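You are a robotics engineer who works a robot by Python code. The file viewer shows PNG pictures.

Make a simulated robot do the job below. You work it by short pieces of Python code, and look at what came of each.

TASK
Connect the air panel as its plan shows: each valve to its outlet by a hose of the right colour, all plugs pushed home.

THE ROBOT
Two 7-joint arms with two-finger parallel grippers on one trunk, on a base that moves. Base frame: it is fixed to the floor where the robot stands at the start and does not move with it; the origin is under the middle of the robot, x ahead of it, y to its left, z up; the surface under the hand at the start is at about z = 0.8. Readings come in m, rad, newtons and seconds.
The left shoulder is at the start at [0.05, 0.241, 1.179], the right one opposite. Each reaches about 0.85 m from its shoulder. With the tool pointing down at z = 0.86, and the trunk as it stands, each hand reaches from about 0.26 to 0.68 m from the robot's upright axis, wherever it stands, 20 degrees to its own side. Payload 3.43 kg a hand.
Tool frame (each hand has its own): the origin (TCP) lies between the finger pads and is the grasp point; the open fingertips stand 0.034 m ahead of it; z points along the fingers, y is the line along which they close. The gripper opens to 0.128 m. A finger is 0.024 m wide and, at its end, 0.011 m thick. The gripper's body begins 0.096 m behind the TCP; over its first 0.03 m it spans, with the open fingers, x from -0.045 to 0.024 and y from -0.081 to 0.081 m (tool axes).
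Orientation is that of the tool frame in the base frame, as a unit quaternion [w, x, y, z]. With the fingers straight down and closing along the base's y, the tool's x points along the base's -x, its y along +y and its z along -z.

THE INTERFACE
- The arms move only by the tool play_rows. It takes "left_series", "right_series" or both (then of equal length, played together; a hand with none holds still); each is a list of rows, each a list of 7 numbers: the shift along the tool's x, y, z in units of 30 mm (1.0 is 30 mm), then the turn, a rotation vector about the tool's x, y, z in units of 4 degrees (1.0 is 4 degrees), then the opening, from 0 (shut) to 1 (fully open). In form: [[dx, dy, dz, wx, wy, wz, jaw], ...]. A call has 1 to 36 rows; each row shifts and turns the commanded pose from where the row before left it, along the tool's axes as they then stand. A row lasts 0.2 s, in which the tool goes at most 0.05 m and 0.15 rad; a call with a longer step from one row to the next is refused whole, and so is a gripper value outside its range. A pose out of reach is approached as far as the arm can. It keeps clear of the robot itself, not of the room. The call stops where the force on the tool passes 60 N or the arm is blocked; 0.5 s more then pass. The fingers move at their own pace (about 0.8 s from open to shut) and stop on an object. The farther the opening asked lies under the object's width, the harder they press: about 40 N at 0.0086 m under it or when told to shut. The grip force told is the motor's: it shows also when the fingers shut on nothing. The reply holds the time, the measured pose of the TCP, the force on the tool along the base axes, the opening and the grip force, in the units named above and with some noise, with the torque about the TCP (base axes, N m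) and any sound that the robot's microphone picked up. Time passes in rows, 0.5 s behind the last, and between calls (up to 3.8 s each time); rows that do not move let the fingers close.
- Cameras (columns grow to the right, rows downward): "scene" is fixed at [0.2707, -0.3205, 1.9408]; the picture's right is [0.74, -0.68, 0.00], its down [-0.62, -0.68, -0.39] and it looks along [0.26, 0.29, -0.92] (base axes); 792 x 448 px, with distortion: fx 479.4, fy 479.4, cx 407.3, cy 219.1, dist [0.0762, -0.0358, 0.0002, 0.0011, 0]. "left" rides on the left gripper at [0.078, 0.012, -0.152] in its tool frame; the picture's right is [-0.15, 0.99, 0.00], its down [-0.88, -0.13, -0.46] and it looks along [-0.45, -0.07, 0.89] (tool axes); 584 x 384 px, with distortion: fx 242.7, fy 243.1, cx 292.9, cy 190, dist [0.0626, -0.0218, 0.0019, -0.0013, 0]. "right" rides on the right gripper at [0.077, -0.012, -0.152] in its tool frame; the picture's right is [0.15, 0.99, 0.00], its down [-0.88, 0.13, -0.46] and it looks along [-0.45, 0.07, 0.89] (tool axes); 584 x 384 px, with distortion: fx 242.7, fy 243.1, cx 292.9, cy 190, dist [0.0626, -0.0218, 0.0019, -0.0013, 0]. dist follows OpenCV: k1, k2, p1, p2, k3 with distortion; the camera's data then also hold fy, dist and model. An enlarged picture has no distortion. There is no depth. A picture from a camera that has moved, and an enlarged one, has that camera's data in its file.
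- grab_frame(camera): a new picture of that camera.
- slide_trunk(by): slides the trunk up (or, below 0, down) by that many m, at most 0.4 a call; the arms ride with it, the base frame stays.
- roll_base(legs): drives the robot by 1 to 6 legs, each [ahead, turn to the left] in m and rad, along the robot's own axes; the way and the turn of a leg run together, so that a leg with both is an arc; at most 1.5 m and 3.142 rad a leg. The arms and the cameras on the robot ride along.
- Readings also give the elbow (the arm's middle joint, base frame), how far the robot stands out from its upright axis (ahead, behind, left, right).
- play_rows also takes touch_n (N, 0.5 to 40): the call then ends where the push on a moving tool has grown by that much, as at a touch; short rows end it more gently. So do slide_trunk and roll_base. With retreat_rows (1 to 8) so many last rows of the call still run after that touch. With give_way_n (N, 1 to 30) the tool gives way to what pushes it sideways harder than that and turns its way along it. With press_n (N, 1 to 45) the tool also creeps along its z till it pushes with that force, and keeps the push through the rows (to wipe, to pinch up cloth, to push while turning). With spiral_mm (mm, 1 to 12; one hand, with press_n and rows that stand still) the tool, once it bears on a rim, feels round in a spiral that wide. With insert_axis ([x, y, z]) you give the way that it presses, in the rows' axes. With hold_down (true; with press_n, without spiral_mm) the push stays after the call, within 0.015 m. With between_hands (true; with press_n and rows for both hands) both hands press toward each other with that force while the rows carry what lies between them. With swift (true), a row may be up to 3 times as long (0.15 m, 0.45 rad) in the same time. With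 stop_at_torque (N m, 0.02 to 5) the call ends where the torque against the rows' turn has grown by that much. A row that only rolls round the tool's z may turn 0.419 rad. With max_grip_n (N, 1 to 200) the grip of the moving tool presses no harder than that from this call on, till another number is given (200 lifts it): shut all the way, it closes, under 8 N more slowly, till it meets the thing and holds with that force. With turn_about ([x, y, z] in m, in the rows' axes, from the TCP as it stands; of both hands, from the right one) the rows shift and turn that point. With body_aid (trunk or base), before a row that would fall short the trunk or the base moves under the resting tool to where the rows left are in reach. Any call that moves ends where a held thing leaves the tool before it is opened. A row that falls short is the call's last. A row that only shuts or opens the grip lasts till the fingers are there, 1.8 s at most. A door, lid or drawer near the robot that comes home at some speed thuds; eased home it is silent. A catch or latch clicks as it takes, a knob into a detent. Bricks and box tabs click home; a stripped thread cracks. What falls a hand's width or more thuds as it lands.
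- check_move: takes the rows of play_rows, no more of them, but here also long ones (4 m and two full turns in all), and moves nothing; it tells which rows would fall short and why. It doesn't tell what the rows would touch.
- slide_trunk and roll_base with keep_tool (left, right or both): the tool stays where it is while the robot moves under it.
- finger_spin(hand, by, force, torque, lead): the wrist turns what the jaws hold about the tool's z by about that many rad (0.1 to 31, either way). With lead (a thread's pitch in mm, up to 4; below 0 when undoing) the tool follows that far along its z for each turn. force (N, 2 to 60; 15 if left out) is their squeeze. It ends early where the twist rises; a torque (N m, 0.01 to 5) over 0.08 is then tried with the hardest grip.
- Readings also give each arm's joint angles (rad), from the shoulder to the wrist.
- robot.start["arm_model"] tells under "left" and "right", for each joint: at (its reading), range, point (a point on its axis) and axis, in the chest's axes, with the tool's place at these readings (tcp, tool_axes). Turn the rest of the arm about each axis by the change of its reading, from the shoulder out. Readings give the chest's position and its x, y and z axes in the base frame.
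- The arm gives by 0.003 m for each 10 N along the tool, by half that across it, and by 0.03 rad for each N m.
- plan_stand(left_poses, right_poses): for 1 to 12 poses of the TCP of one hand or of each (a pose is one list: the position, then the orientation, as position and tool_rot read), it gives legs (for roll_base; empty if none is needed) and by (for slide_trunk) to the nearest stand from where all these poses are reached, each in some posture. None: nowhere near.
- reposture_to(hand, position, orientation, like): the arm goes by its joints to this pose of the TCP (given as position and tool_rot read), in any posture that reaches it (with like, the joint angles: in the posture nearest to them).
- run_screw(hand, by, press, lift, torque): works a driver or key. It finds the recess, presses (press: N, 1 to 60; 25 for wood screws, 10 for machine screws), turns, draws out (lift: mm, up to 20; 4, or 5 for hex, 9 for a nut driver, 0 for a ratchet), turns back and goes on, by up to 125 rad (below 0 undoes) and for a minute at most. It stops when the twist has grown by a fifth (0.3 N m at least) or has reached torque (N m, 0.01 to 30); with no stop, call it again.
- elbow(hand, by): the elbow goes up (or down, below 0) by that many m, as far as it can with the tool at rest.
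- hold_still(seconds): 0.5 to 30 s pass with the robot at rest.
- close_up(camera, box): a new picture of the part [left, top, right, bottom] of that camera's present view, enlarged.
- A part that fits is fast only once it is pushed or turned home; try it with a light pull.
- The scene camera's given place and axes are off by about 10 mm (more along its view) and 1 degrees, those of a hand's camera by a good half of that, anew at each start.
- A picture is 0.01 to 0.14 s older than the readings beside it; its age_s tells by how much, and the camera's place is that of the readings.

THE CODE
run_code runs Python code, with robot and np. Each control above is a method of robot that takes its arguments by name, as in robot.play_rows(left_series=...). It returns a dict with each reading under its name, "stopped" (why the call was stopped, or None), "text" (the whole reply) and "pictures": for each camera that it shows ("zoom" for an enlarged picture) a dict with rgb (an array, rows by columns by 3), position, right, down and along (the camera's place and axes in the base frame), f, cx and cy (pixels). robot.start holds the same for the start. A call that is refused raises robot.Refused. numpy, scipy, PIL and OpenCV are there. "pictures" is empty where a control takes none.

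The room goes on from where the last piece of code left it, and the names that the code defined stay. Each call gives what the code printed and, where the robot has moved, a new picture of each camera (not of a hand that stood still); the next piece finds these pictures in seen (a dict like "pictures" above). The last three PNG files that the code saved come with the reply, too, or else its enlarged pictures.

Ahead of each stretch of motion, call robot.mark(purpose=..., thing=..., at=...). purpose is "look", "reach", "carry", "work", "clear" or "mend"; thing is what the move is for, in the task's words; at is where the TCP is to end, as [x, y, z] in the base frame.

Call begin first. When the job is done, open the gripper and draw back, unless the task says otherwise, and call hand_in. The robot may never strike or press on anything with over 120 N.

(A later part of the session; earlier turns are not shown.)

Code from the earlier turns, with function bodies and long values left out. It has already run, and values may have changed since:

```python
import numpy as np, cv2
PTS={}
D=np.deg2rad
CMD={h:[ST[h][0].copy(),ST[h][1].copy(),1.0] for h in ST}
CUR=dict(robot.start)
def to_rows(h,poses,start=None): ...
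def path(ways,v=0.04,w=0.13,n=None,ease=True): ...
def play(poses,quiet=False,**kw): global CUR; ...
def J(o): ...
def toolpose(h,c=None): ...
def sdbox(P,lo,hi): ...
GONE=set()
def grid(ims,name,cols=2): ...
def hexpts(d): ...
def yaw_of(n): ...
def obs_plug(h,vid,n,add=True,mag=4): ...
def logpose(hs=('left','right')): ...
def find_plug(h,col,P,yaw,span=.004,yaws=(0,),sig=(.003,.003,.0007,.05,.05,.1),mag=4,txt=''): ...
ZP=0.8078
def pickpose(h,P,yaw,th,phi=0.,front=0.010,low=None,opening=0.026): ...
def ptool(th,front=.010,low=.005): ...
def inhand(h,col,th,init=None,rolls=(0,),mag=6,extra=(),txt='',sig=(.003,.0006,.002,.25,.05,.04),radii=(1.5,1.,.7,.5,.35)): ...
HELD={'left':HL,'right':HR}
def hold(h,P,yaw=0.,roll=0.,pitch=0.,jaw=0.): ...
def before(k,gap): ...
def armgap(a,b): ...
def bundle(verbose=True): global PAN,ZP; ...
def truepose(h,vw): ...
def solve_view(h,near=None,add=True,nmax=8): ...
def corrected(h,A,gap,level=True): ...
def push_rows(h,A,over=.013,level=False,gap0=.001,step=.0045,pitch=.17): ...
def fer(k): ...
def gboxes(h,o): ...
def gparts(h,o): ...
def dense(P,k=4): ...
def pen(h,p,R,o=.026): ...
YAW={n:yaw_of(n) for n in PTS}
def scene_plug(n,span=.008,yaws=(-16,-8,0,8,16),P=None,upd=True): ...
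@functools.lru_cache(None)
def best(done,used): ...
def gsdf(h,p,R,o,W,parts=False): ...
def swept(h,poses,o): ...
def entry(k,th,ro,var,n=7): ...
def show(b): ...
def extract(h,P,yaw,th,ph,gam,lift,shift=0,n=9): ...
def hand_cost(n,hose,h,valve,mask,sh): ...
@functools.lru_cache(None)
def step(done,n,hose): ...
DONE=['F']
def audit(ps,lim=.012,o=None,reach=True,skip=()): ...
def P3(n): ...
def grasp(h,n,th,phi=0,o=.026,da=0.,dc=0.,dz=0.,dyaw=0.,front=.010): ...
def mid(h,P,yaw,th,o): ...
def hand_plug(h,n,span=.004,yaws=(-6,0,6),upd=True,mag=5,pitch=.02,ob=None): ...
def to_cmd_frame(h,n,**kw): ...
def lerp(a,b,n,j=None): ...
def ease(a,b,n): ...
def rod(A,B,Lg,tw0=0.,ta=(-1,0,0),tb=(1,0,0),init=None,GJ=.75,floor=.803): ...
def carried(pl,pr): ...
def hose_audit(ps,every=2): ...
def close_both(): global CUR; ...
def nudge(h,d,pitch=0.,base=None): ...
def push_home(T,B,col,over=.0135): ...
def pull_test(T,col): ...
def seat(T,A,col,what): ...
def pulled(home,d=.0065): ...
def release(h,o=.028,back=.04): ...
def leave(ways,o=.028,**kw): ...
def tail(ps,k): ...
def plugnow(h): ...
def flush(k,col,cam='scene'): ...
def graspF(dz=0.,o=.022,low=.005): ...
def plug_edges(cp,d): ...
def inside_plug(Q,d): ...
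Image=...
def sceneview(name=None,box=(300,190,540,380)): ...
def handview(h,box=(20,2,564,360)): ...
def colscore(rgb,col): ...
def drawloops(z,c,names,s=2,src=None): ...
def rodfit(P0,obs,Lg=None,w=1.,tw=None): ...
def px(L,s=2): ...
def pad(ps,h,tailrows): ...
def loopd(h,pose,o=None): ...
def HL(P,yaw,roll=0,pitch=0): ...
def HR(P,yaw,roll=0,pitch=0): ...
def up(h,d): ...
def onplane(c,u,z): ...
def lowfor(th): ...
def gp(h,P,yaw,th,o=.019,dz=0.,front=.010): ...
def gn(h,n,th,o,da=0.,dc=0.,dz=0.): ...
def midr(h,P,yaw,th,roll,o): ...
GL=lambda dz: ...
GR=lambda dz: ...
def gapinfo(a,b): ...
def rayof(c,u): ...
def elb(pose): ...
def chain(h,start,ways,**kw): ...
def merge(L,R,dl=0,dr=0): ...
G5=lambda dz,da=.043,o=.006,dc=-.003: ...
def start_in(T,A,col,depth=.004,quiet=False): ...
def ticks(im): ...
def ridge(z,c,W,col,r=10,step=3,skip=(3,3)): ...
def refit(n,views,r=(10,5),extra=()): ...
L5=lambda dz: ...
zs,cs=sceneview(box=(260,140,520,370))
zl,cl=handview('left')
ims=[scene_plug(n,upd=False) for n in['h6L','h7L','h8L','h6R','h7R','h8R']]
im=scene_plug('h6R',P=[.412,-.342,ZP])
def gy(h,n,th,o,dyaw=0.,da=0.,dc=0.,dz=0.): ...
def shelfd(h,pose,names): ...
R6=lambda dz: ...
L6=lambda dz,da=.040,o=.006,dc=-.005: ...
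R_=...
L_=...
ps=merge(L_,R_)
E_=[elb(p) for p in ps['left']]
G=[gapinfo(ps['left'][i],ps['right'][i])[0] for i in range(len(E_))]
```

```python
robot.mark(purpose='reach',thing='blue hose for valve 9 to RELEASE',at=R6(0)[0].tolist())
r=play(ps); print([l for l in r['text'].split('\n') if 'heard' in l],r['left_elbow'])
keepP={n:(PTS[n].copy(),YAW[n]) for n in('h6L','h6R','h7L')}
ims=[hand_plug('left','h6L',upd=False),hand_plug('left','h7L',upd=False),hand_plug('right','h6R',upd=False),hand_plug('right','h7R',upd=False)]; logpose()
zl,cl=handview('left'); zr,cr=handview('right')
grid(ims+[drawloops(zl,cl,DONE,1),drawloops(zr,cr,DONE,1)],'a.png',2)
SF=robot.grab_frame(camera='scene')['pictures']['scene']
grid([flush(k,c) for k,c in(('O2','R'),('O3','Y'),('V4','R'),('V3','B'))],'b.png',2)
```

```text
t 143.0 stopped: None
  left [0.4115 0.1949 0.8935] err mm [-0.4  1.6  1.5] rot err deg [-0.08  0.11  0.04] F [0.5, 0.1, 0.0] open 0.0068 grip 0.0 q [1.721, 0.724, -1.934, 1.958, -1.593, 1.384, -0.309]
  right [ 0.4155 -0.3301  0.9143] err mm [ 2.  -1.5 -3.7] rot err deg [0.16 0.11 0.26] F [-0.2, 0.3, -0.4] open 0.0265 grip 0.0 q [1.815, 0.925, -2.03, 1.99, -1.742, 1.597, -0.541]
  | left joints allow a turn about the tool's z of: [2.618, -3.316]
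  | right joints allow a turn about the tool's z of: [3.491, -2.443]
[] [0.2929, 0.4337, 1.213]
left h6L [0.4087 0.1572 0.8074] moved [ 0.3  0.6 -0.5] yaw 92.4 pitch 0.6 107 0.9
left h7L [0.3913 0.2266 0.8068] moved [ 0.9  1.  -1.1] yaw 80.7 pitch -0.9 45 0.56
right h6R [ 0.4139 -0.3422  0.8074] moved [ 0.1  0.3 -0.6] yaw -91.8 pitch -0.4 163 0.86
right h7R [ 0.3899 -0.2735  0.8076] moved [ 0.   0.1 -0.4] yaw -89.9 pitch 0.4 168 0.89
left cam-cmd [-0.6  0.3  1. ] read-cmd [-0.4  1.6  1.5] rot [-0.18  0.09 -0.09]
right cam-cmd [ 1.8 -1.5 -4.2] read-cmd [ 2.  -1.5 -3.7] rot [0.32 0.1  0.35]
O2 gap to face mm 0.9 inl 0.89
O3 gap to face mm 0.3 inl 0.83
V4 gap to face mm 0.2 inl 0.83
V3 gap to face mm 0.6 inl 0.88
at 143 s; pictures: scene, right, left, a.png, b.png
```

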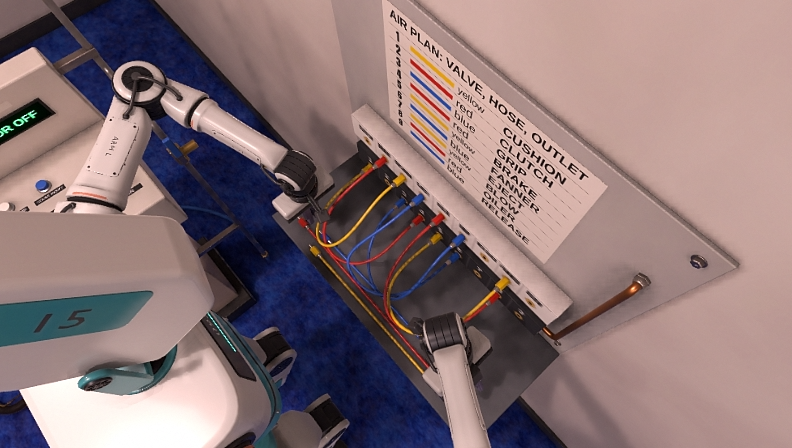

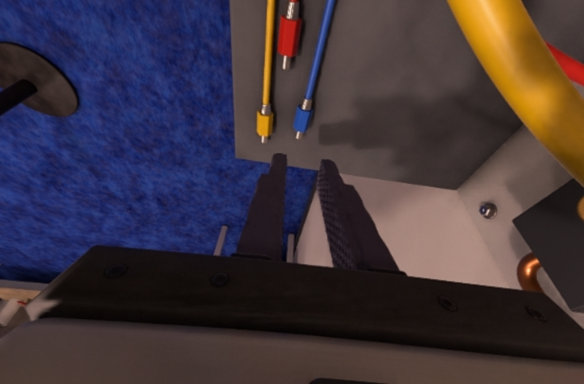

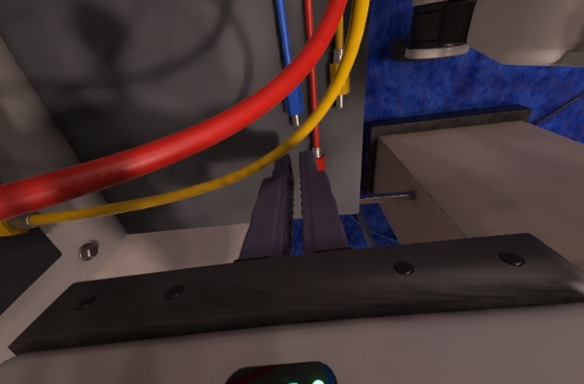

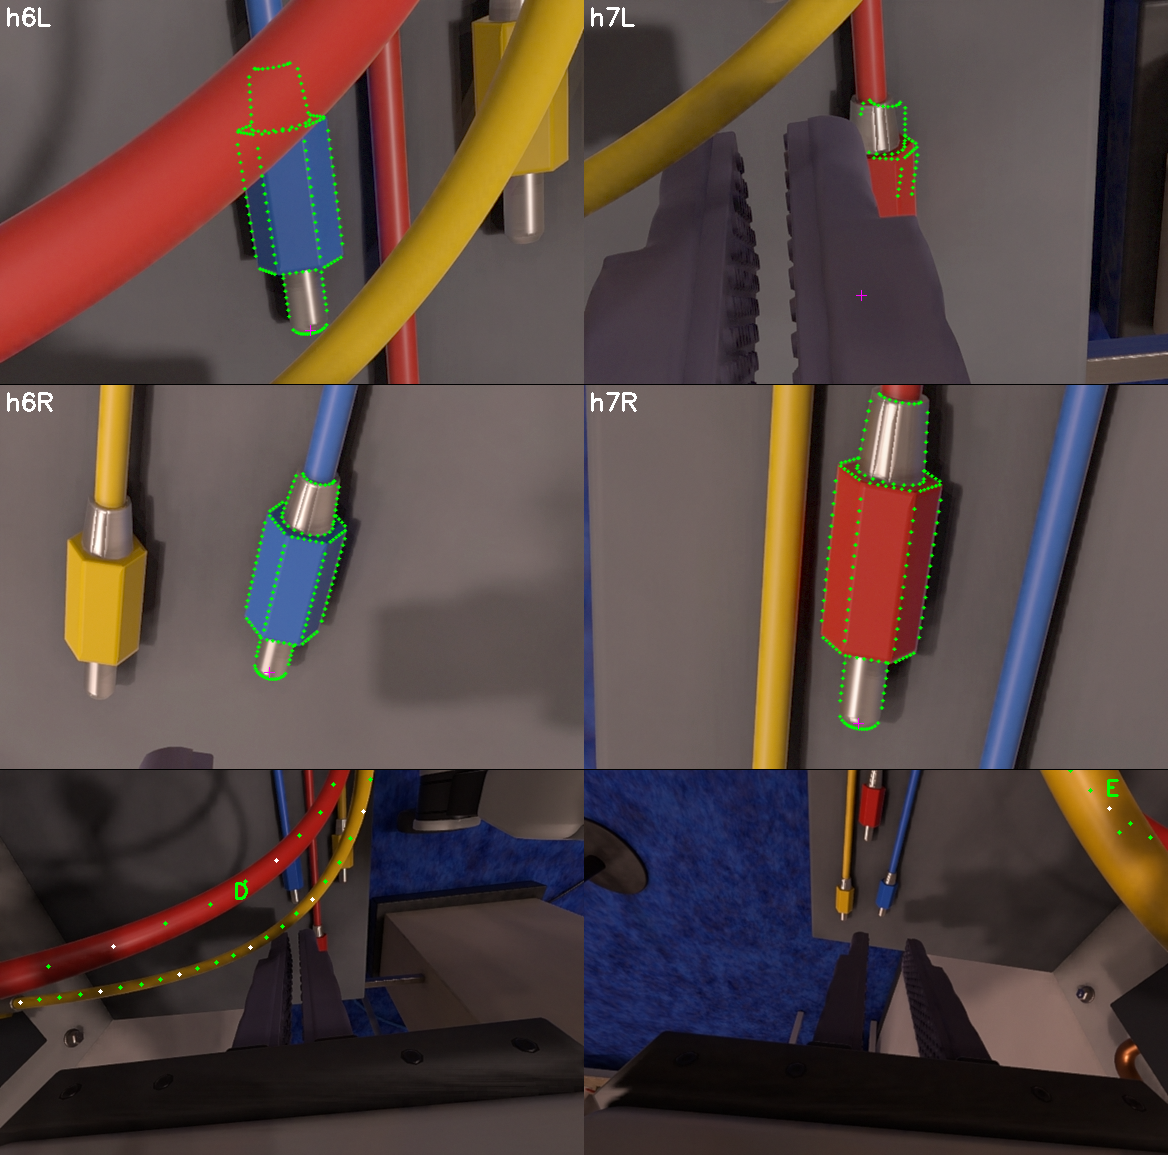

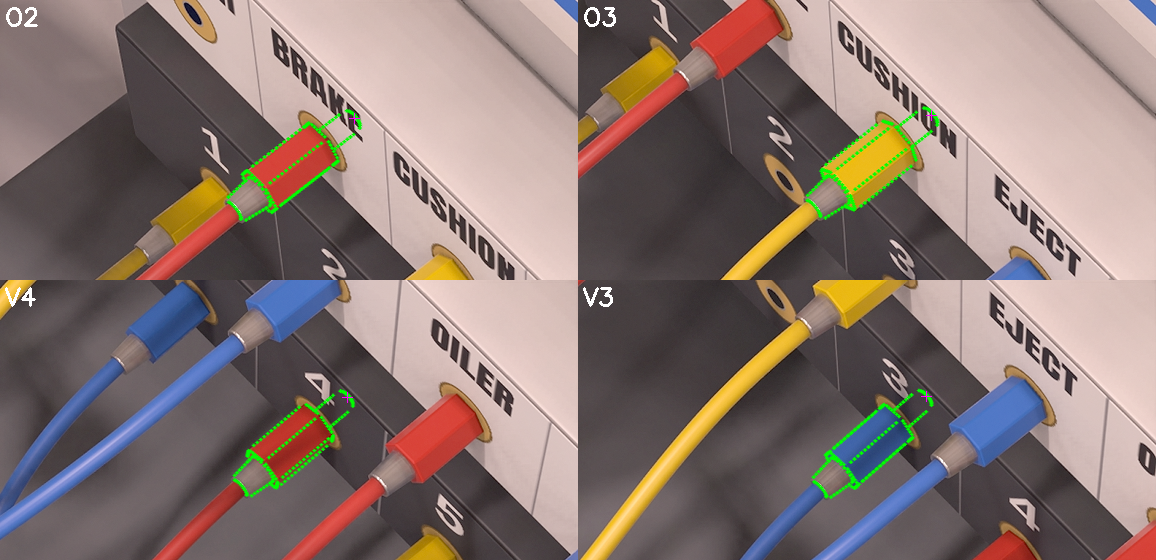

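```python
PTS['h6L']=np.array([.4087+.0006,.1572-.0006]); PTS['h6R']=np.array([.4139-.0018,-.3422+.0013]); YAW['h6R']=D(-91.8)
g0=L6(-.0004,.040,.006,-.005); g1=L6(-.0004,.040,.0212,0.); gL=L6(-.0004,-.0005,.0212,0.); gR=R6(.0024)
L_=ease(tuple(CMD['left']),g0,4)+[g1,g1]+ease(g1,gL,4); R_=ease(tuple(CMD['right']),gR,6)
ps=merge(L_,R_,dr=4)
robot.mark(purpose='reach',thing='blue hose for valve 9 to RELEASE',at=gR[0].tolist())
r=play(ps); print([l for l in r['text'].split('\n') if 'heard' in l]); logpose()
ims=[]
for h,n in(('left','h6L'),('right','h6R')):
    PTS[n]=PTS[n]+(toolpose(h)[0]-CMD[h][0])[:2]; ims.append(to_cmd_frame(h,n)); print(n,PTS[n])
grid(ims,'a.png',2)
zs,cs=sceneview(box=(270,160,530,410)); Image.fromarray(drawloops(zs,cs,DONE,1.5)).save('b.png')
```

```text
t 145.5 stopped: None
  left [0.4083 0.1508 0.8372] err mm [-1.3  0.2  0.6] rot err deg [-0.09  0.28  0.05] F [0.3, 0.6, 0.4] open 0.0209 grip 0.5 q [1.599, 0.569, -1.967, 1.873, -1.684, 1.302, -0.206]
  right [ 0.4118 -0.3276  0.8379] err mm [-0.  -0.6 -2.5] rot err deg [ 0.22 -0.12  0.31] F [0.0, -0.2, 0.1] open 0.0265 grip 0.0 q [1.642, 0.874, -2.082, 1.923, -1.883, 1.459, -0.478]
  | left joints allow a turn about the tool's z of: [2.793, -3.142]
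  | right joints allow a turn about the tool's z of: [3.491, -2.443]
[]
left cam-cmd [-1.4  0.6  0.8] read-cmd [-1.3  0.2  0.6] rot [-0.08  0.31  0.03]
right cam-cmd [ 1.5 -1.4 -2.1] read-cmd [-0.  -0.6 -2.5] rot [ 0.41 -0.16  0.17]
left h6L [0.4084 0.1568 0.8077] moved [ 0.5 -0.3 -0.2] yaw 92.5 pitch -0.7 108 0.84
h6L [0.4098 0.1563]
right h6R [ 0.414  -0.3431  0.8077] moved [ 0.4 -0.8 -0.3] yaw -91.8 pitch -0.6 160 0.86
h6R [ 0.4125 -0.3417]
at 146 s; pictures: scene, right, left, a.png, b.png
```

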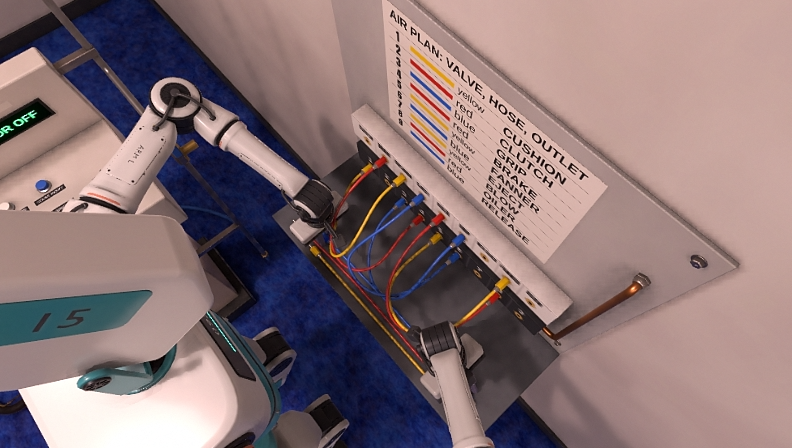

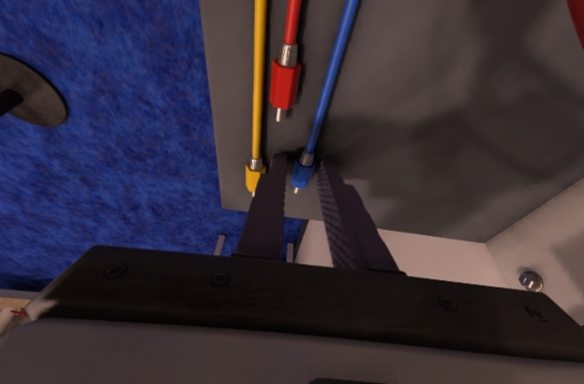

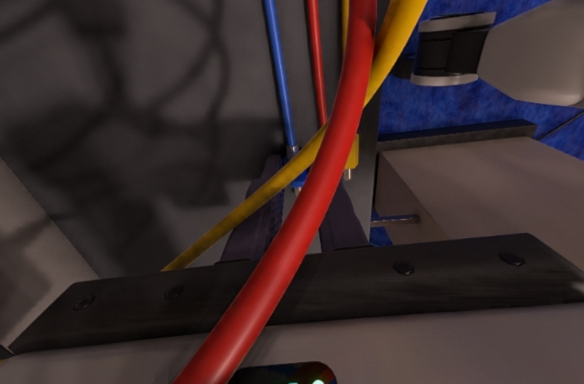

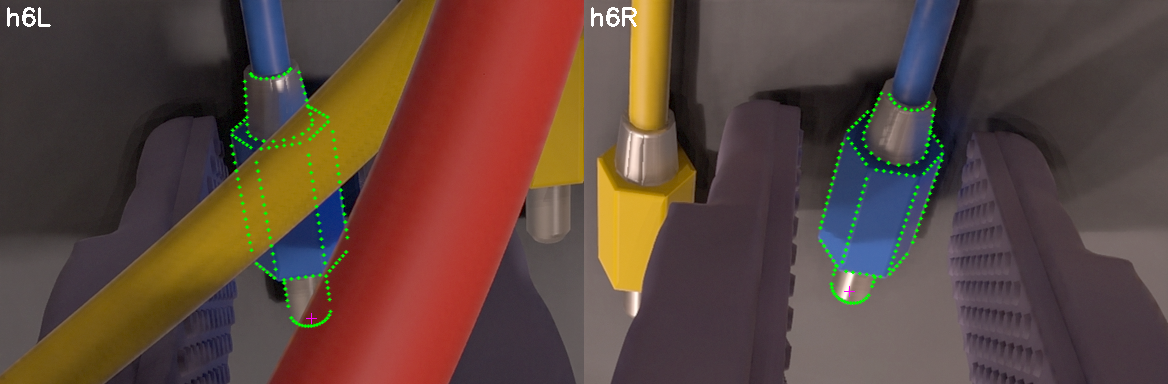

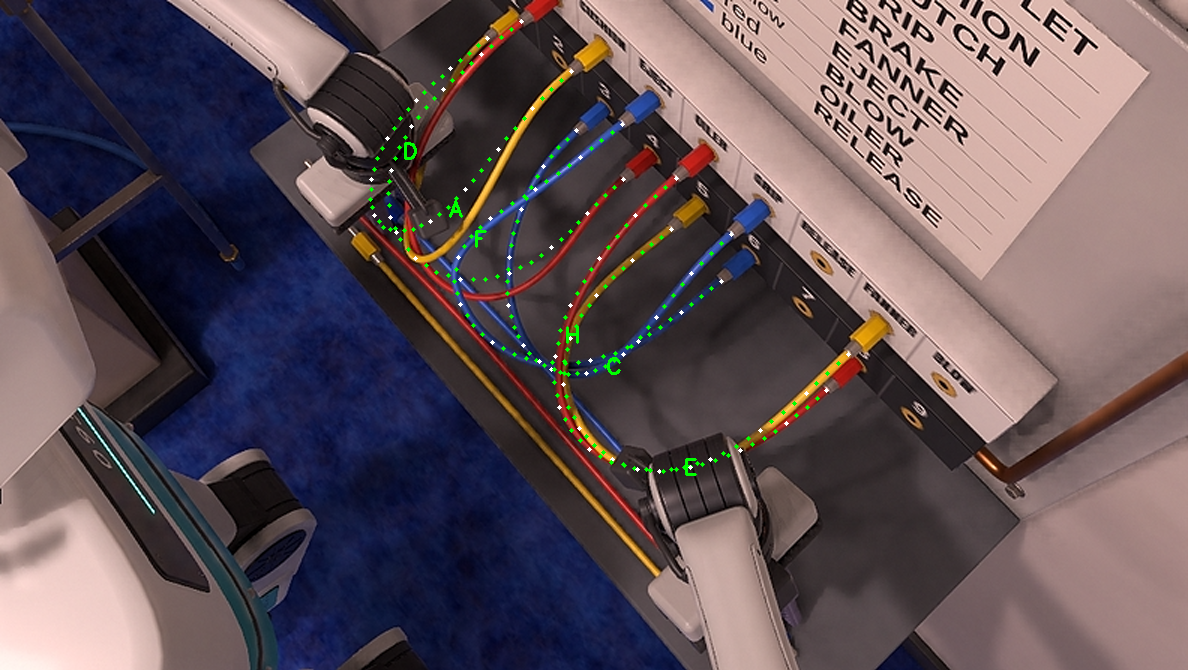

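```python
r=close_both()
tight=(.003,.0006,.001,.1,.006,.02)
HELD['left'],a=inhand('left','B',D(6),init=ptool(D(6)),sig=tight); HELD['right'],b=inhand('right','B',D(22),rolls=(0,))
grid([a,b],'a.png',2)
cL,yL=plugnow('left'); cR,yR=plugnow('right'); print(cL,yL,cR,yR,np.linalg.norm(cL-cR))
WL=[HL(cL+[0,0,.011],yL,0,-10),HL(cL+[-.004,.001,.04],yL,0,-14),HL(cL+[-.018,.004,.07],yL,0,-14)]
WR=[HR(cR+[0,.003,.012],yR),HR(cR+[0,.007,.046],yR),HR(cR+[-.004,.012,.088],yR+3)]
ps1=path({'left':WL,'right':WR},v=.028,w=.10)
for i in range(len(ps1['left'])):
    c=[ps1[h][i][0]+ps1[h][i][1]@HELD[h][0] for h in('left','right')]; print(i,round(np.linalg.norm(c[0]-c[1]),4),elb(ps1['left'][i]),loopd('left',ps1['left'][i]),loopd('right',ps1['right'][i]))
```

```text
t 146.7 stopped: None
  left [0.4084 0.151  0.8371] err mm [-1.2  0.4  0.5] rot err deg [-0.25  0.27  0.05] F [-0.1, 1.0, 0.4] open 0.0143 grip 39.9 q [1.597, 0.569, -1.967, 1.873, -1.684, 1.3, -0.206]
  right [ 0.4118 -0.3275  0.8381] err mm [-0.  -0.5 -2.3] rot err deg [ 0.22 -0.12  0.31] F [0.4, 0.0, 1.5] open 0.0143 grip 39.3 q [1.642, 0.874, -2.082, 1.923, -1.881, 1.459, -0.478]
  | left joints allow a turn about the tool's z of: [2.793, -3.142]
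  | right joints allow a turn about the tool's z of: [3.491, -2.443]
left plug in tool [-2.3  0.1 30.2] vs plan (a,side,up) [-0.1  0.1  0.3] yaw 0.2 pitch 0.1 roll -0.5 96 0.84
right plug in tool [-2.4 -0.8 33.2] vs plan (a,side,up) [ 0.8 -0.8  1.2] yaw -1.1 pitch 0.2 roll -1.7 108 0.81
[0.4092 0.156  0.8069] 92.61319818780098 [ 0.4113 -0.3417  0.8105] -89.94347126905886 0.49777690141431613
0 0.497 69 {'F': {'cam': 25}, 'D': {'f3': 26, 'body': -5, 'stalk': 18, 'wrist': -10}, 'A': {'f3': -16, 'body': 7, 'lump': 28, 'cam': -6, 'stalk': 20, 'wrist': 28}} {'E': {'cam': -11, 'stalk': -4, 'wrist': 3}, 'H': {'cam': 15}}
1 0.4954 48 {'D': {'f3': 31, 'body': 8, 'cam': 31, 'stalk': 24, 'wrist': 2}, 'A': {'f3': -16, 'body': 19, 'cam': 9}} {'E': {'cam': -16, 'stalk': -5, 'wrist': 4}, 'H': {'cam': 22}}
2 0.4934 32 {'D': {'body': 18, 'wrist': 13}, 'A': {'f3': -16, 'cam': 31}} {'E': {'body': 26, 'cam': -9, 'stalk': -3, 'wrist': 7}}
3 0.4917 22 {'D': {'f3': 32, 'body': 21, 'wrist': 29}, 'A': {'f1': 13, 'f3': -13}} {'E': {'body': 8, 'cam': 13, 'stalk': 22, 'wrist': 14}}
4 0.4909 18 {'D': {'f3': 31, 'body': 22}, 'A': {'f1': -5, 'f3': -2}} {'E': {'body': 10, 'wrist': 22}}
5 0.4905 15 {'D': {'f3': 32, 'body': 24}, 'A': {'f1': -6, 'f3': 6}} {'E': {'body': 12, 'wrist': 30}}
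at 147 s; pictures: scene, right, left, a.png
```

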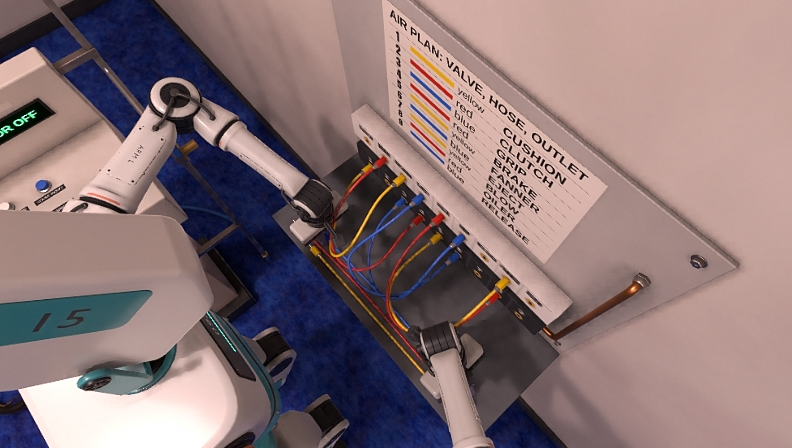

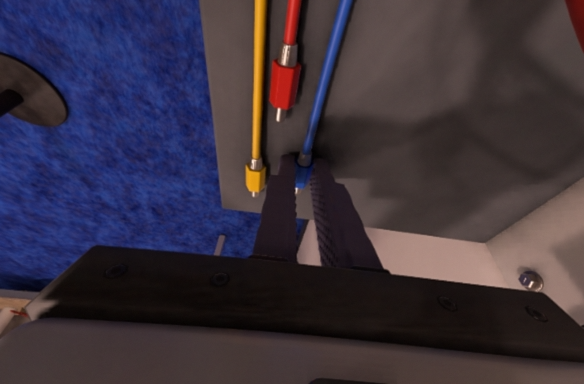

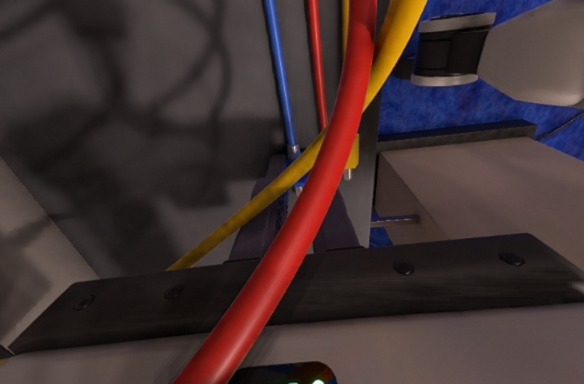

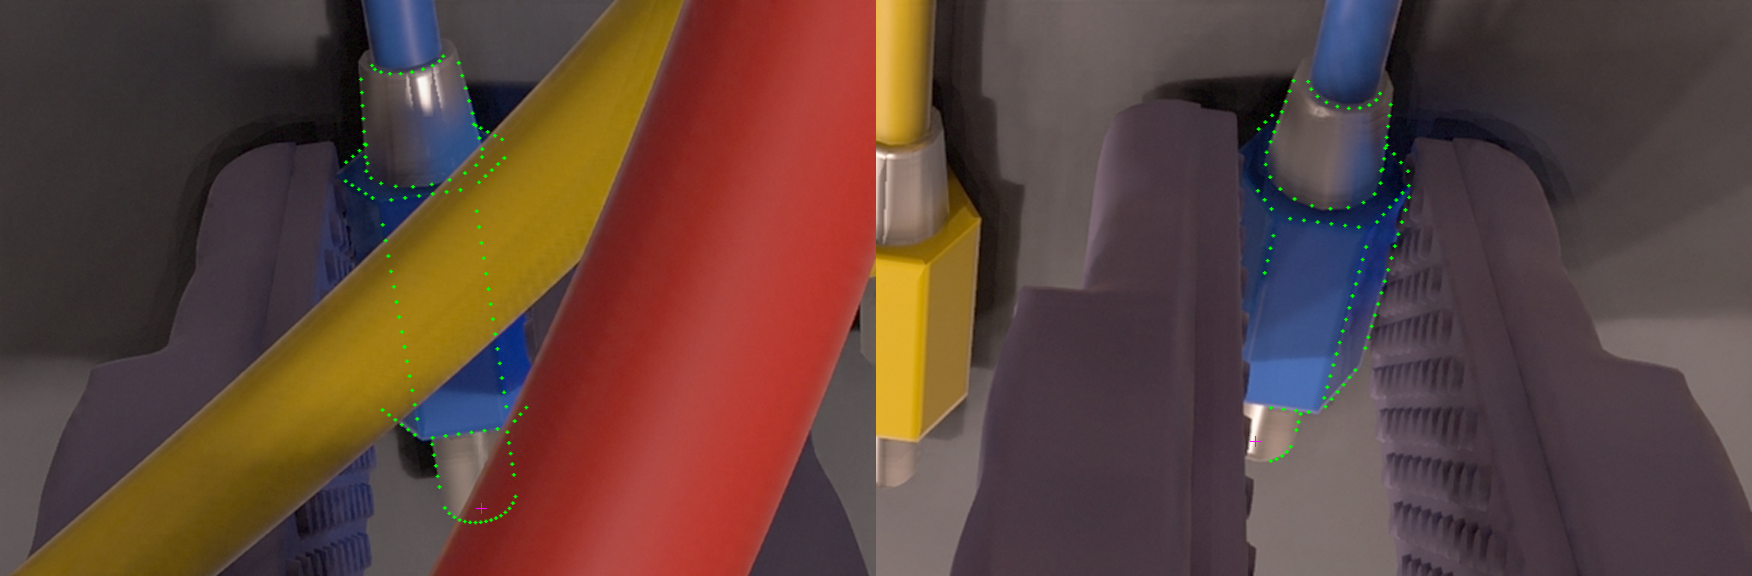

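```python
WL=[HL(cL+[0,0,.011],yL,0,-7.5),HL(cL+[-.006,0,.04],yL,0,-8),HL(cL+[-.026,-.002,.068],yL-2,0,-6)]
WR=[HR(cR+[0,.002,.012],yR),HR(cR+[0,.004,.046],yR),HR(cR+[-.003,.005,.088],yR+3)]
ps1=path({'left':WL,'right':WR},v=.028,w=.10)
for i in range(len(ps1['left'])):
    c=[ps1[h][i][0]+ps1[h][i][1]@HELD[h][0] for h in('left','right')]; print(i,round(np.linalg.norm(c[0]-c[1]),4),elb(ps1['left'][i]),loopd('left',ps1['left'][i]),loopd('right',ps1['right'][i]))
if min(elb(p) for p in ps1['left'])>=30:
    robot.mark(purpose='carry',thing='blue hose to valve 9 and RELEASE',at=HR(before('V9',.009),0,8)[0].tolist())
    r=play(ps1); print([l for l in r['text'].split('\n') if 'heard' in l],r['left_elbow'])
    zl,cl=handview('left'); zr,cr=handview('right')
    grid([drawloops(zl,cl,DONE,1.3),drawloops(zr,cr,DONE,1.3)],'a.png',2)
    zs,cs=sceneview(box=(270,160,530,410)); Image.fromarray(drawloops(zs,cs,DONE,1.5)).save('b.png')
```

```text
0 0.4971 67 {'F': {'cam': 26}, 'D': {'f3': 26, 'body': -4, 'stalk': 19, 'wrist': -9}, 'A': {'f3': -15, 'body': 8, 'lump': 29, 'cam': -5, 'stalk': 21, 'wrist': 29}} {'E': {'cam': -11, 'stalk': -4, 'wrist': 3}, 'H': {'cam': 16}}
1 0.4959 51 {'D': {'f3': 28, 'body': 5, 'stalk': 26, 'wrist': 1}, 'A': {'f3': -16, 'body': 21, 'cam': 8}} {'E': {'cam': -18, 'stalk': -5, 'wrist': 6}, 'H': {'cam': 25}}
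2 0.4945 47 {'D': {'f3': 21, 'body': 6, 'wrist': 11}, 'A': {'f1': 30, 'f3': -16, 'cam': 23}} {'E': {'body': 23, 'cam': -5, 'stalk': 2, 'wrist': 11}}
3 0.4936 45 {'D': {'f3': 17, 'body': 5, 'wrist': 23}, 'A': {'f1': 11, 'f3': -15}} {'E': {'body': 10, 'cam': 15, 'stalk': 24, 'wrist': 18}}
4 0.4924 46 {'D': {'f3': 15, 'body': 1}, 'A': {'f1': -3, 'f3': -6}} {'E': {'body': 15, 'wrist': 26}}
5 0.492 48 {'D': {'f3': 15, 'body': 4}, 'A': {'f1': -6, 'f3': -1}} {'E': {'body': 18, 'wrist': 31}}
t 148.8 stopped: stopped in row 6 (right hand): the held thing left the tool; the commanded pose is now the measured one
  left [0.383  0.1528 0.9061] err mm [-0.3  1.   1.1] rot err deg [-0.27  0.18  0.25] F [-0.6, -0.2, -1.2] open 0.0143 grip 40.1 q [1.731, 0.724, -1.88, 2.07, -1.557, 1.332, -0.236]
  right [ 0.4082 -0.3243  0.9272] err mm [ 0.2 -2.2 -1.2] rot err deg [-0.03 -0.16  0.12] F [-1.7, 0.6, 0.2] open 0.0 grip 27.8 q [1.859, 0.93, -2.032, 2.039, -1.728, 1.611, -0.56]
  | left joints allow a turn about the tool's z of: [2.618, -3.142]
  | right joints allow a turn about the tool's z of: [3.491, -2.443]
  | stopped in row 6 (right hand): the held thing left the tool; the commanded pose is now the measured one
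[] [0.2928, 0.434, 1.2103]
at 149 s; pictures: scene, right, left, a.png, b.png
```

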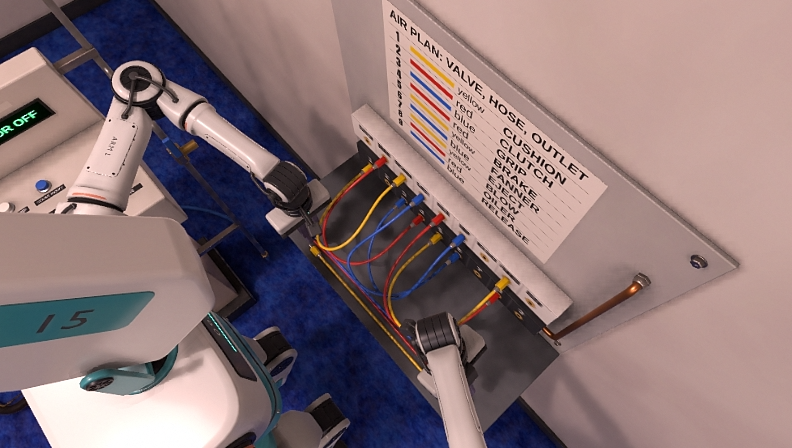

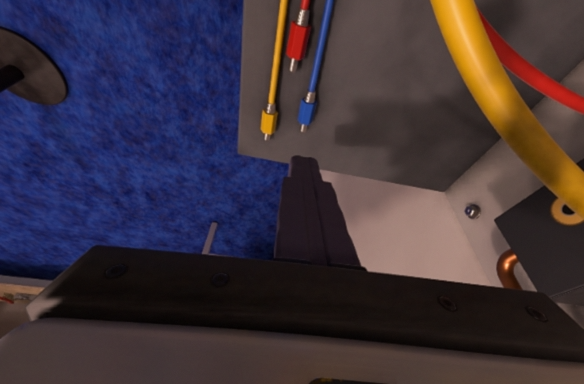

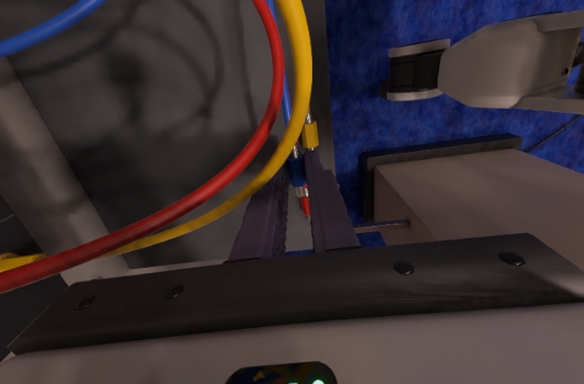

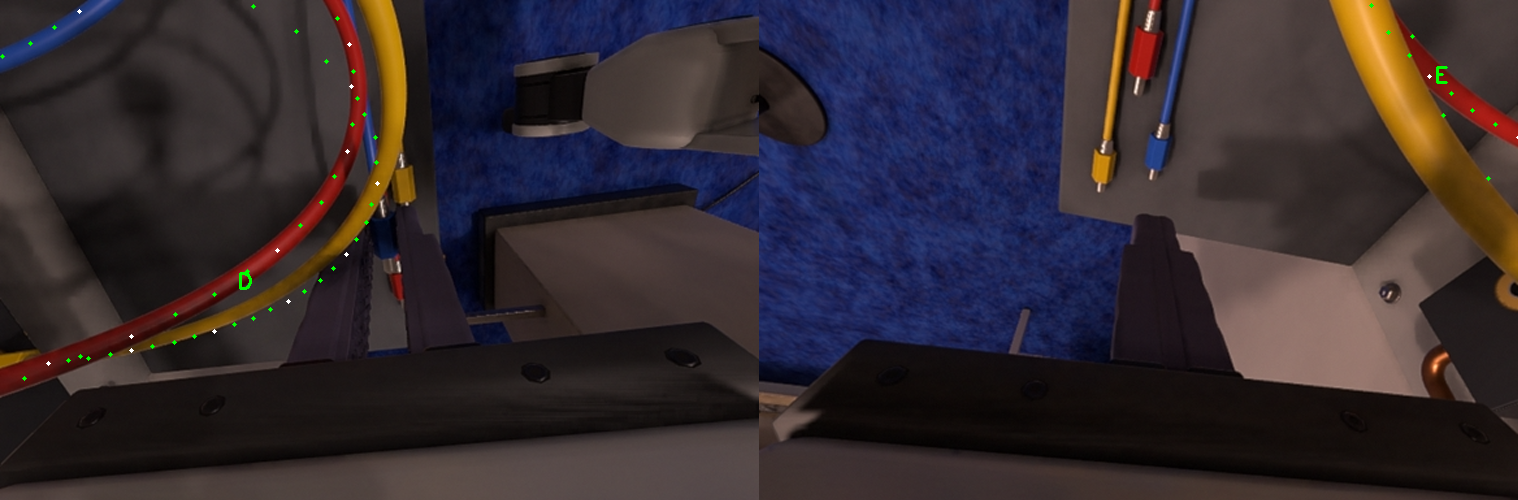

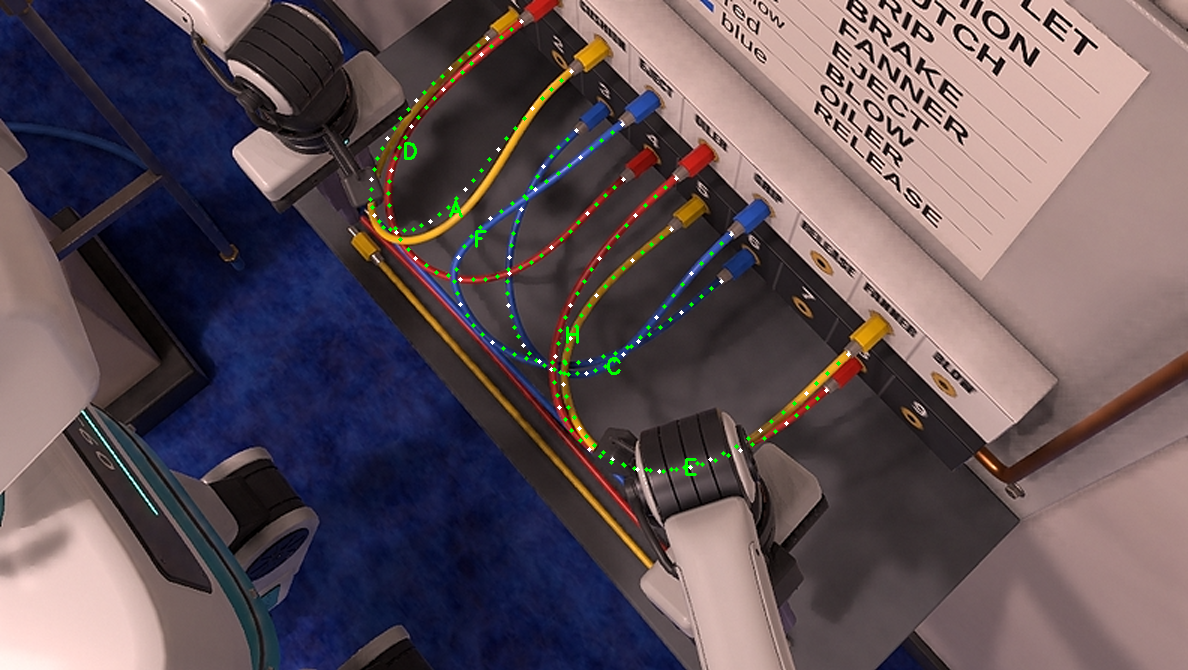

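```python
print(CUR['text'])
PTS['h6R']=np.array([.411,-.335]); YAW['h6R']=D(-91)
ims=[hand_plug('right','h6R',span=.008,yaws=(-10,-5,0,5,10)),hand_plug('right','h8R',upd=False),hand_plug('right','h7R',upd=False)]
HL0=HELD['left']; HELD['left'],a=inhand('left','B',D(6),init=HELD['left'],sig=(.003,.0006,.002,.1,.03,.02)); ims.append(cv2.resize(a,(584,384)))
grid(ims,'m1.png',2); logpose()
print(CMD['right'][0],ps1['right'][-1][0],CMD['left'][0],ps1['left'][-1][0])
```

```text
time: 148.8
left_position: [0.383, 0.1528, 0.9061]
left_tool_rot: [0.003, 0.711, -0.703, 0.001]
left_contact_force: [-0.6, -0.2, -1.2]
left_torque: [-0.01, 0.01, -0.04]
left_opening: 0.0143
left_grip_force: 40.1
left_joint angles: [1.731, 0.724, -1.88, 2.07, -1.557, 1.332, -0.236]
left_elbow: [0.2928, 0.434, 1.2103]
right_position: [0.4082, -0.3243, 0.9272]
right_tool_rot: [0.14, 0.668, 0.72, -0.128]
right_contact_force: [-1.7, 0.6, 0.2]
right_torque: [-0.01, -0.03, 0.0]
right_opening: 0.0
right_grip_force: 27.8
right_joint angles: [1.859, 0.93, -2.032, 2.039, -1.728, 1.611, -0.56]
right_elbow: [0.2431, -0.4811, 1.2305]
left joints allow a turn about the tool's z of: [2.618, -3.142]
right joints allow a turn about the tool's z of: [3.491, -2.443]
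trunk travel left (down, up): [-0.35, 0.051]
robot x, y, heading: [0.0032, -0.0036, 0.002]
stands out: [0.473, 0.28, 0.498, 0.548]
chest position: [-0.0015, -0.0006, 1.1777]
chest axes: [[1.0, 0.0, 0.0], [0.0, 1.0, 0.0], [0.0, 0.0, 1.0]]
stopped in row 6 (right hand): the held thing left the tool; the commanded pose is now the measured one
right h6R [ 0.4128 -0.3346  0.8075] moved [ 1.8  0.4 -0.5] yaw -86.9 pitch -0.2 163 0.8
right h8R [ 0.3755 -0.3558  0.8073] moved [-0.3 -0.7 -0.7] yaw -89.0 pitch -0.0 164 0.82
right h7R [ 0.3895 -0.2741  0.8078] moved [-0.4 -0.6 -0.1] yaw -90.0 pitch 0.3 168 0.88
left plug in tool [-3.1  0.1 31.8] vs plan (a,side,up) [ 1.   0.1 -1.2] yaw 0.3 pitch 1.4 roll 0.3 122 0.82
left cam-cmd [-0.6 -0.7 -0. ] read-cmd [0. 0. 0.] rot [-0.05 -0.05 -0.09]
right cam-cmd [ 1.2  0.1 -1.3] read-cmd [0. 0. 0.] rot [0.18 0.01 0.12]
[ 0.4082 -0.3243  0.9272] [ 0.408  -0.3221  0.9284] [0.383  0.1528 0.9061] [0.3833 0.1518 0.905 ]
at 149 s; pictures: m1.png
```

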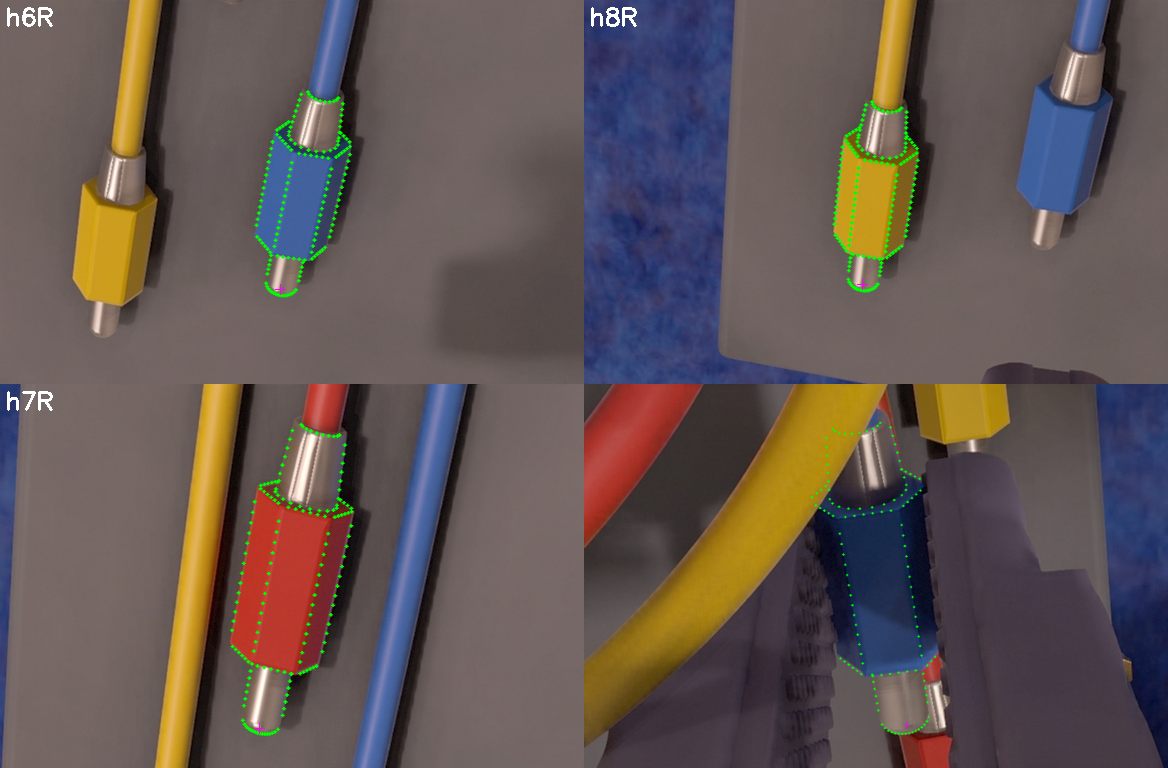

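```python
N_=robot.grab_frame(camera='scene')['pictures']['scene']
g0=cv2.cvtColor(SF['rgb'],cv2.COLOR_RGB2GRAY).astype(np.float32); g1=cv2.cvtColor(N_['rgb'],cv2.COLOR_RGB2GRAY).astype(np.float32)
for nm,(x0,y0,x1,y1) in {'wheel':(240,320,310,385),'wheel2':(290,395,355,445),'head':(10,270,130,350),'console':(0,60,70,200),'pipe':(150,130,270,262),'board':(400,60,560,200)}.items():
    w=cv2.createHanningWindow((x1-x0,y1-y0),cv2.CV_32F); print(nm,np.round(cv2.phaseCorrelate(g0[y0:y1,x0:x1].copy(),g1[y0:y1,x0:x1].copy(),w)[0],2))
d=np.clip(np.abs(g1-g0)*5,0,255).astype(np.uint8); Image.fromarray(cv2.resize(d,None,fx=2,fy=2)).save('m2.png'); SF=N_
print(robot.start['text'][:1200])
```

```text
wheel [ 0.4  -0.02]
wheel2 [ 0.39 -0.24]
head [2.33 0.37]
console [-0.02 -0.  ]
pipe [0.17 0.49]
board [ 0.   -0.01]
time: 0.0
left_position: [0.4228, 0.123, 1.2326]
left_tool_rot: [0.0, 0.0, 1.0, 0.0]
left_contact_force: [-0.2, 0.1, 0.2]
left_torque: [0.01, -0.02, 0.01]
left_opening: 0.1279
left_grip_force: 0.0
left_joint angles: [2.122, 0.45, -1.407, 1.431, -1.093, 2.011, -2.009]
left_elbow: [0.2918, 0.3583, 1.3354]
right_position: [0.3697, -0.2373, 1.0008]
right_tool_rot: [0.0, 0.0, 1.0, 0.0]
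right_contact_force: [0.4, -0.7, -0.3]
right_torque: [-0.02, 0.04, -0.02]
right_opening: 0.128
right_grip_force: 0.1
right_joint angles: [1.358, 0.99, -1.117, 2.149, -1.518, 1.864, -2.0]
right_elbow: [0.2303, -0.491, 1.147]
trunk travel left (down, up): [-0.35, 0.051]
robot x, y, heading: [0.0005, 0.0005, -0.003]
stands out: [0.468, 0.28, 0.425, 0.558]
chest position: [0.0008, 0.0008, 1.1785]
chest axes: [[1.0, 0.0, 0.0], [0.0, 1.0, 0.0], [0.0, 0.0, 1.0]]
at 149 s; pictures: m2.png
```

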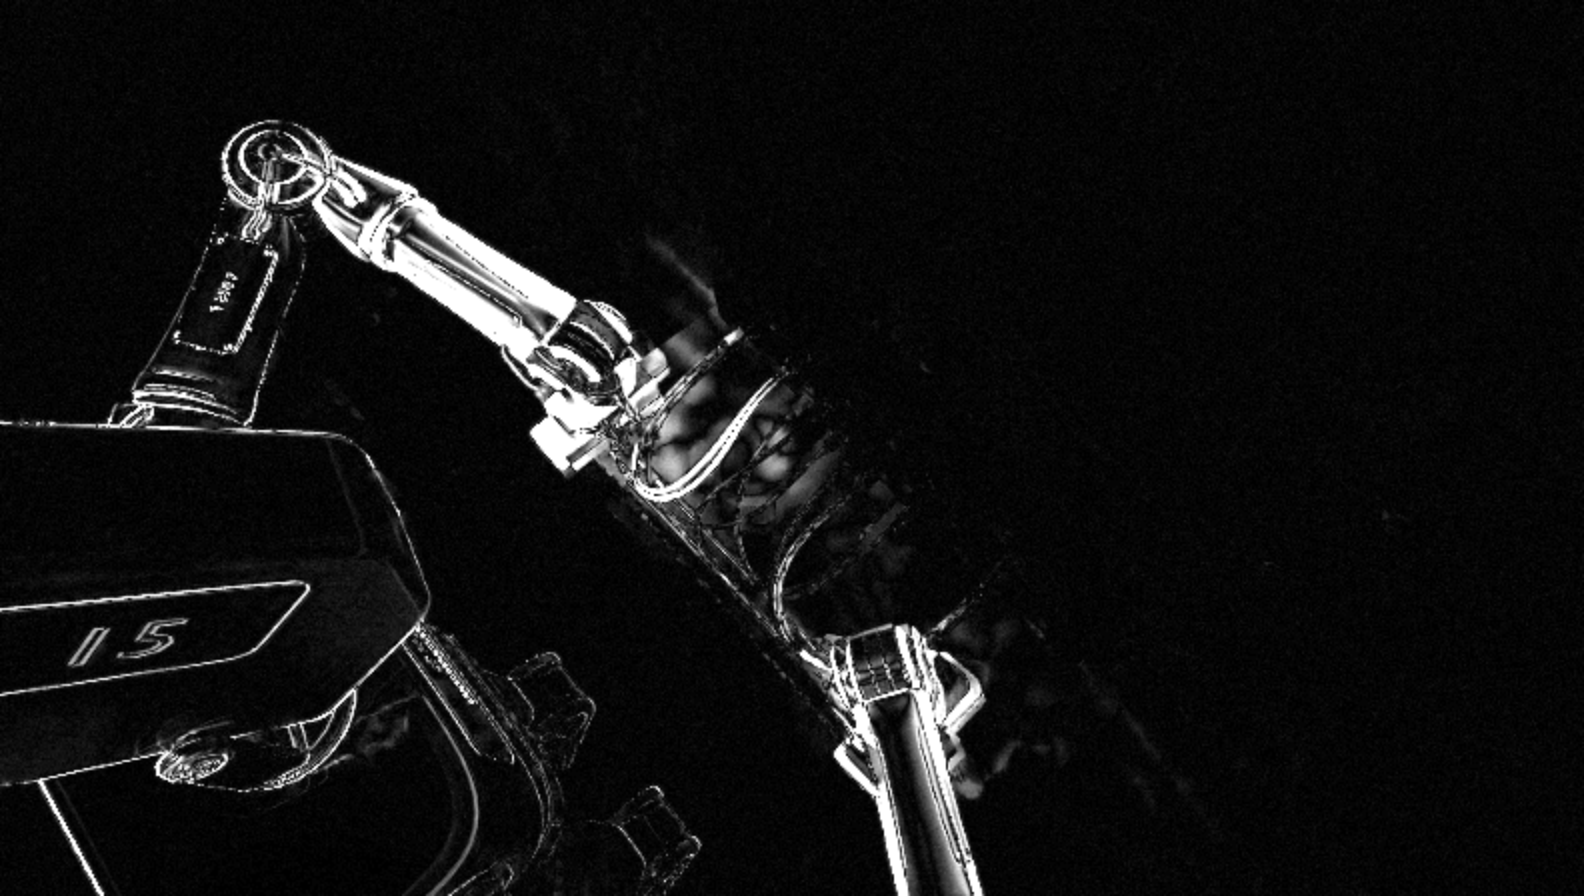

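```python
true6=PTS['h6R'].copy(); PTS['h6R']=true6-[.0015,-.0010]
R6=lambda dz: gp('right',PTS['h6R'],np.rad2deg(YAW['h6R']),21,.025,dz=dz,front=.0105)
print(shelfd('right',R6(0),['h8R','h7R']),loopd('right',R6(0)))
c0=tuple(CMD['right']); R_=[(c0[0],c0[1],J(.025))]+chain('right',(c0[0],c0[1],J(.025)),[R6(.05),R6(.0028)],v=.022)
robot.mark(purpose='mend',thing='blue hose plug that slipped out',at=R6(0)[0].tolist())
r=play({'right':R_}); print([l for l in r['text'].split('\n') if 'heard' in l]); logpose(('right',))
PTS['h6R']=true6.copy(); im=to_cmd_frame('right','h6R'); print(PTS['h6R']); Image.fromarray(im).save('a.png')
tp,tR=toolpose('right'); print('lowest finger corner z',(tp+tR@np.array([.012,0,.034]))[2])
```

```text
{'h8R': np.float64(4.6), 'h7R': np.float64(24.0)} {'E': {'cam': -11, 'stalk': -4, 'wrist': 2}, 'H': {'body': 28, 'cam': 13}}
t 150.6 stopped: None
  right [ 0.4123 -0.3198  0.8393] err mm [ 1.7  1.  -1.5] rot err deg [0.13 0.15 0.34] F [-0.2, -0.2, 0.0] open 0.025 grip 0.1 q [1.662, 0.867, -2.086, 1.944, -1.868, 1.456, -0.492]
  | right joints allow a turn about the tool's z of: [3.491, -2.443]
[]
right cam-cmd [ 2.2  1.  -1.8] read-cmd [ 1.7  1.  -1.5] rot [0.15 0.23 0.19]
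right h6R [ 0.414  -0.3341  0.8079] moved [ 1.2  0.5 -0.1] yaw -86.9 pitch -0.6 160 0.88
[ 0.4118 -0.3351]
lowest finger corner z 0.8029957047161724
at 151 s; pictures: scene, right, a.png
```

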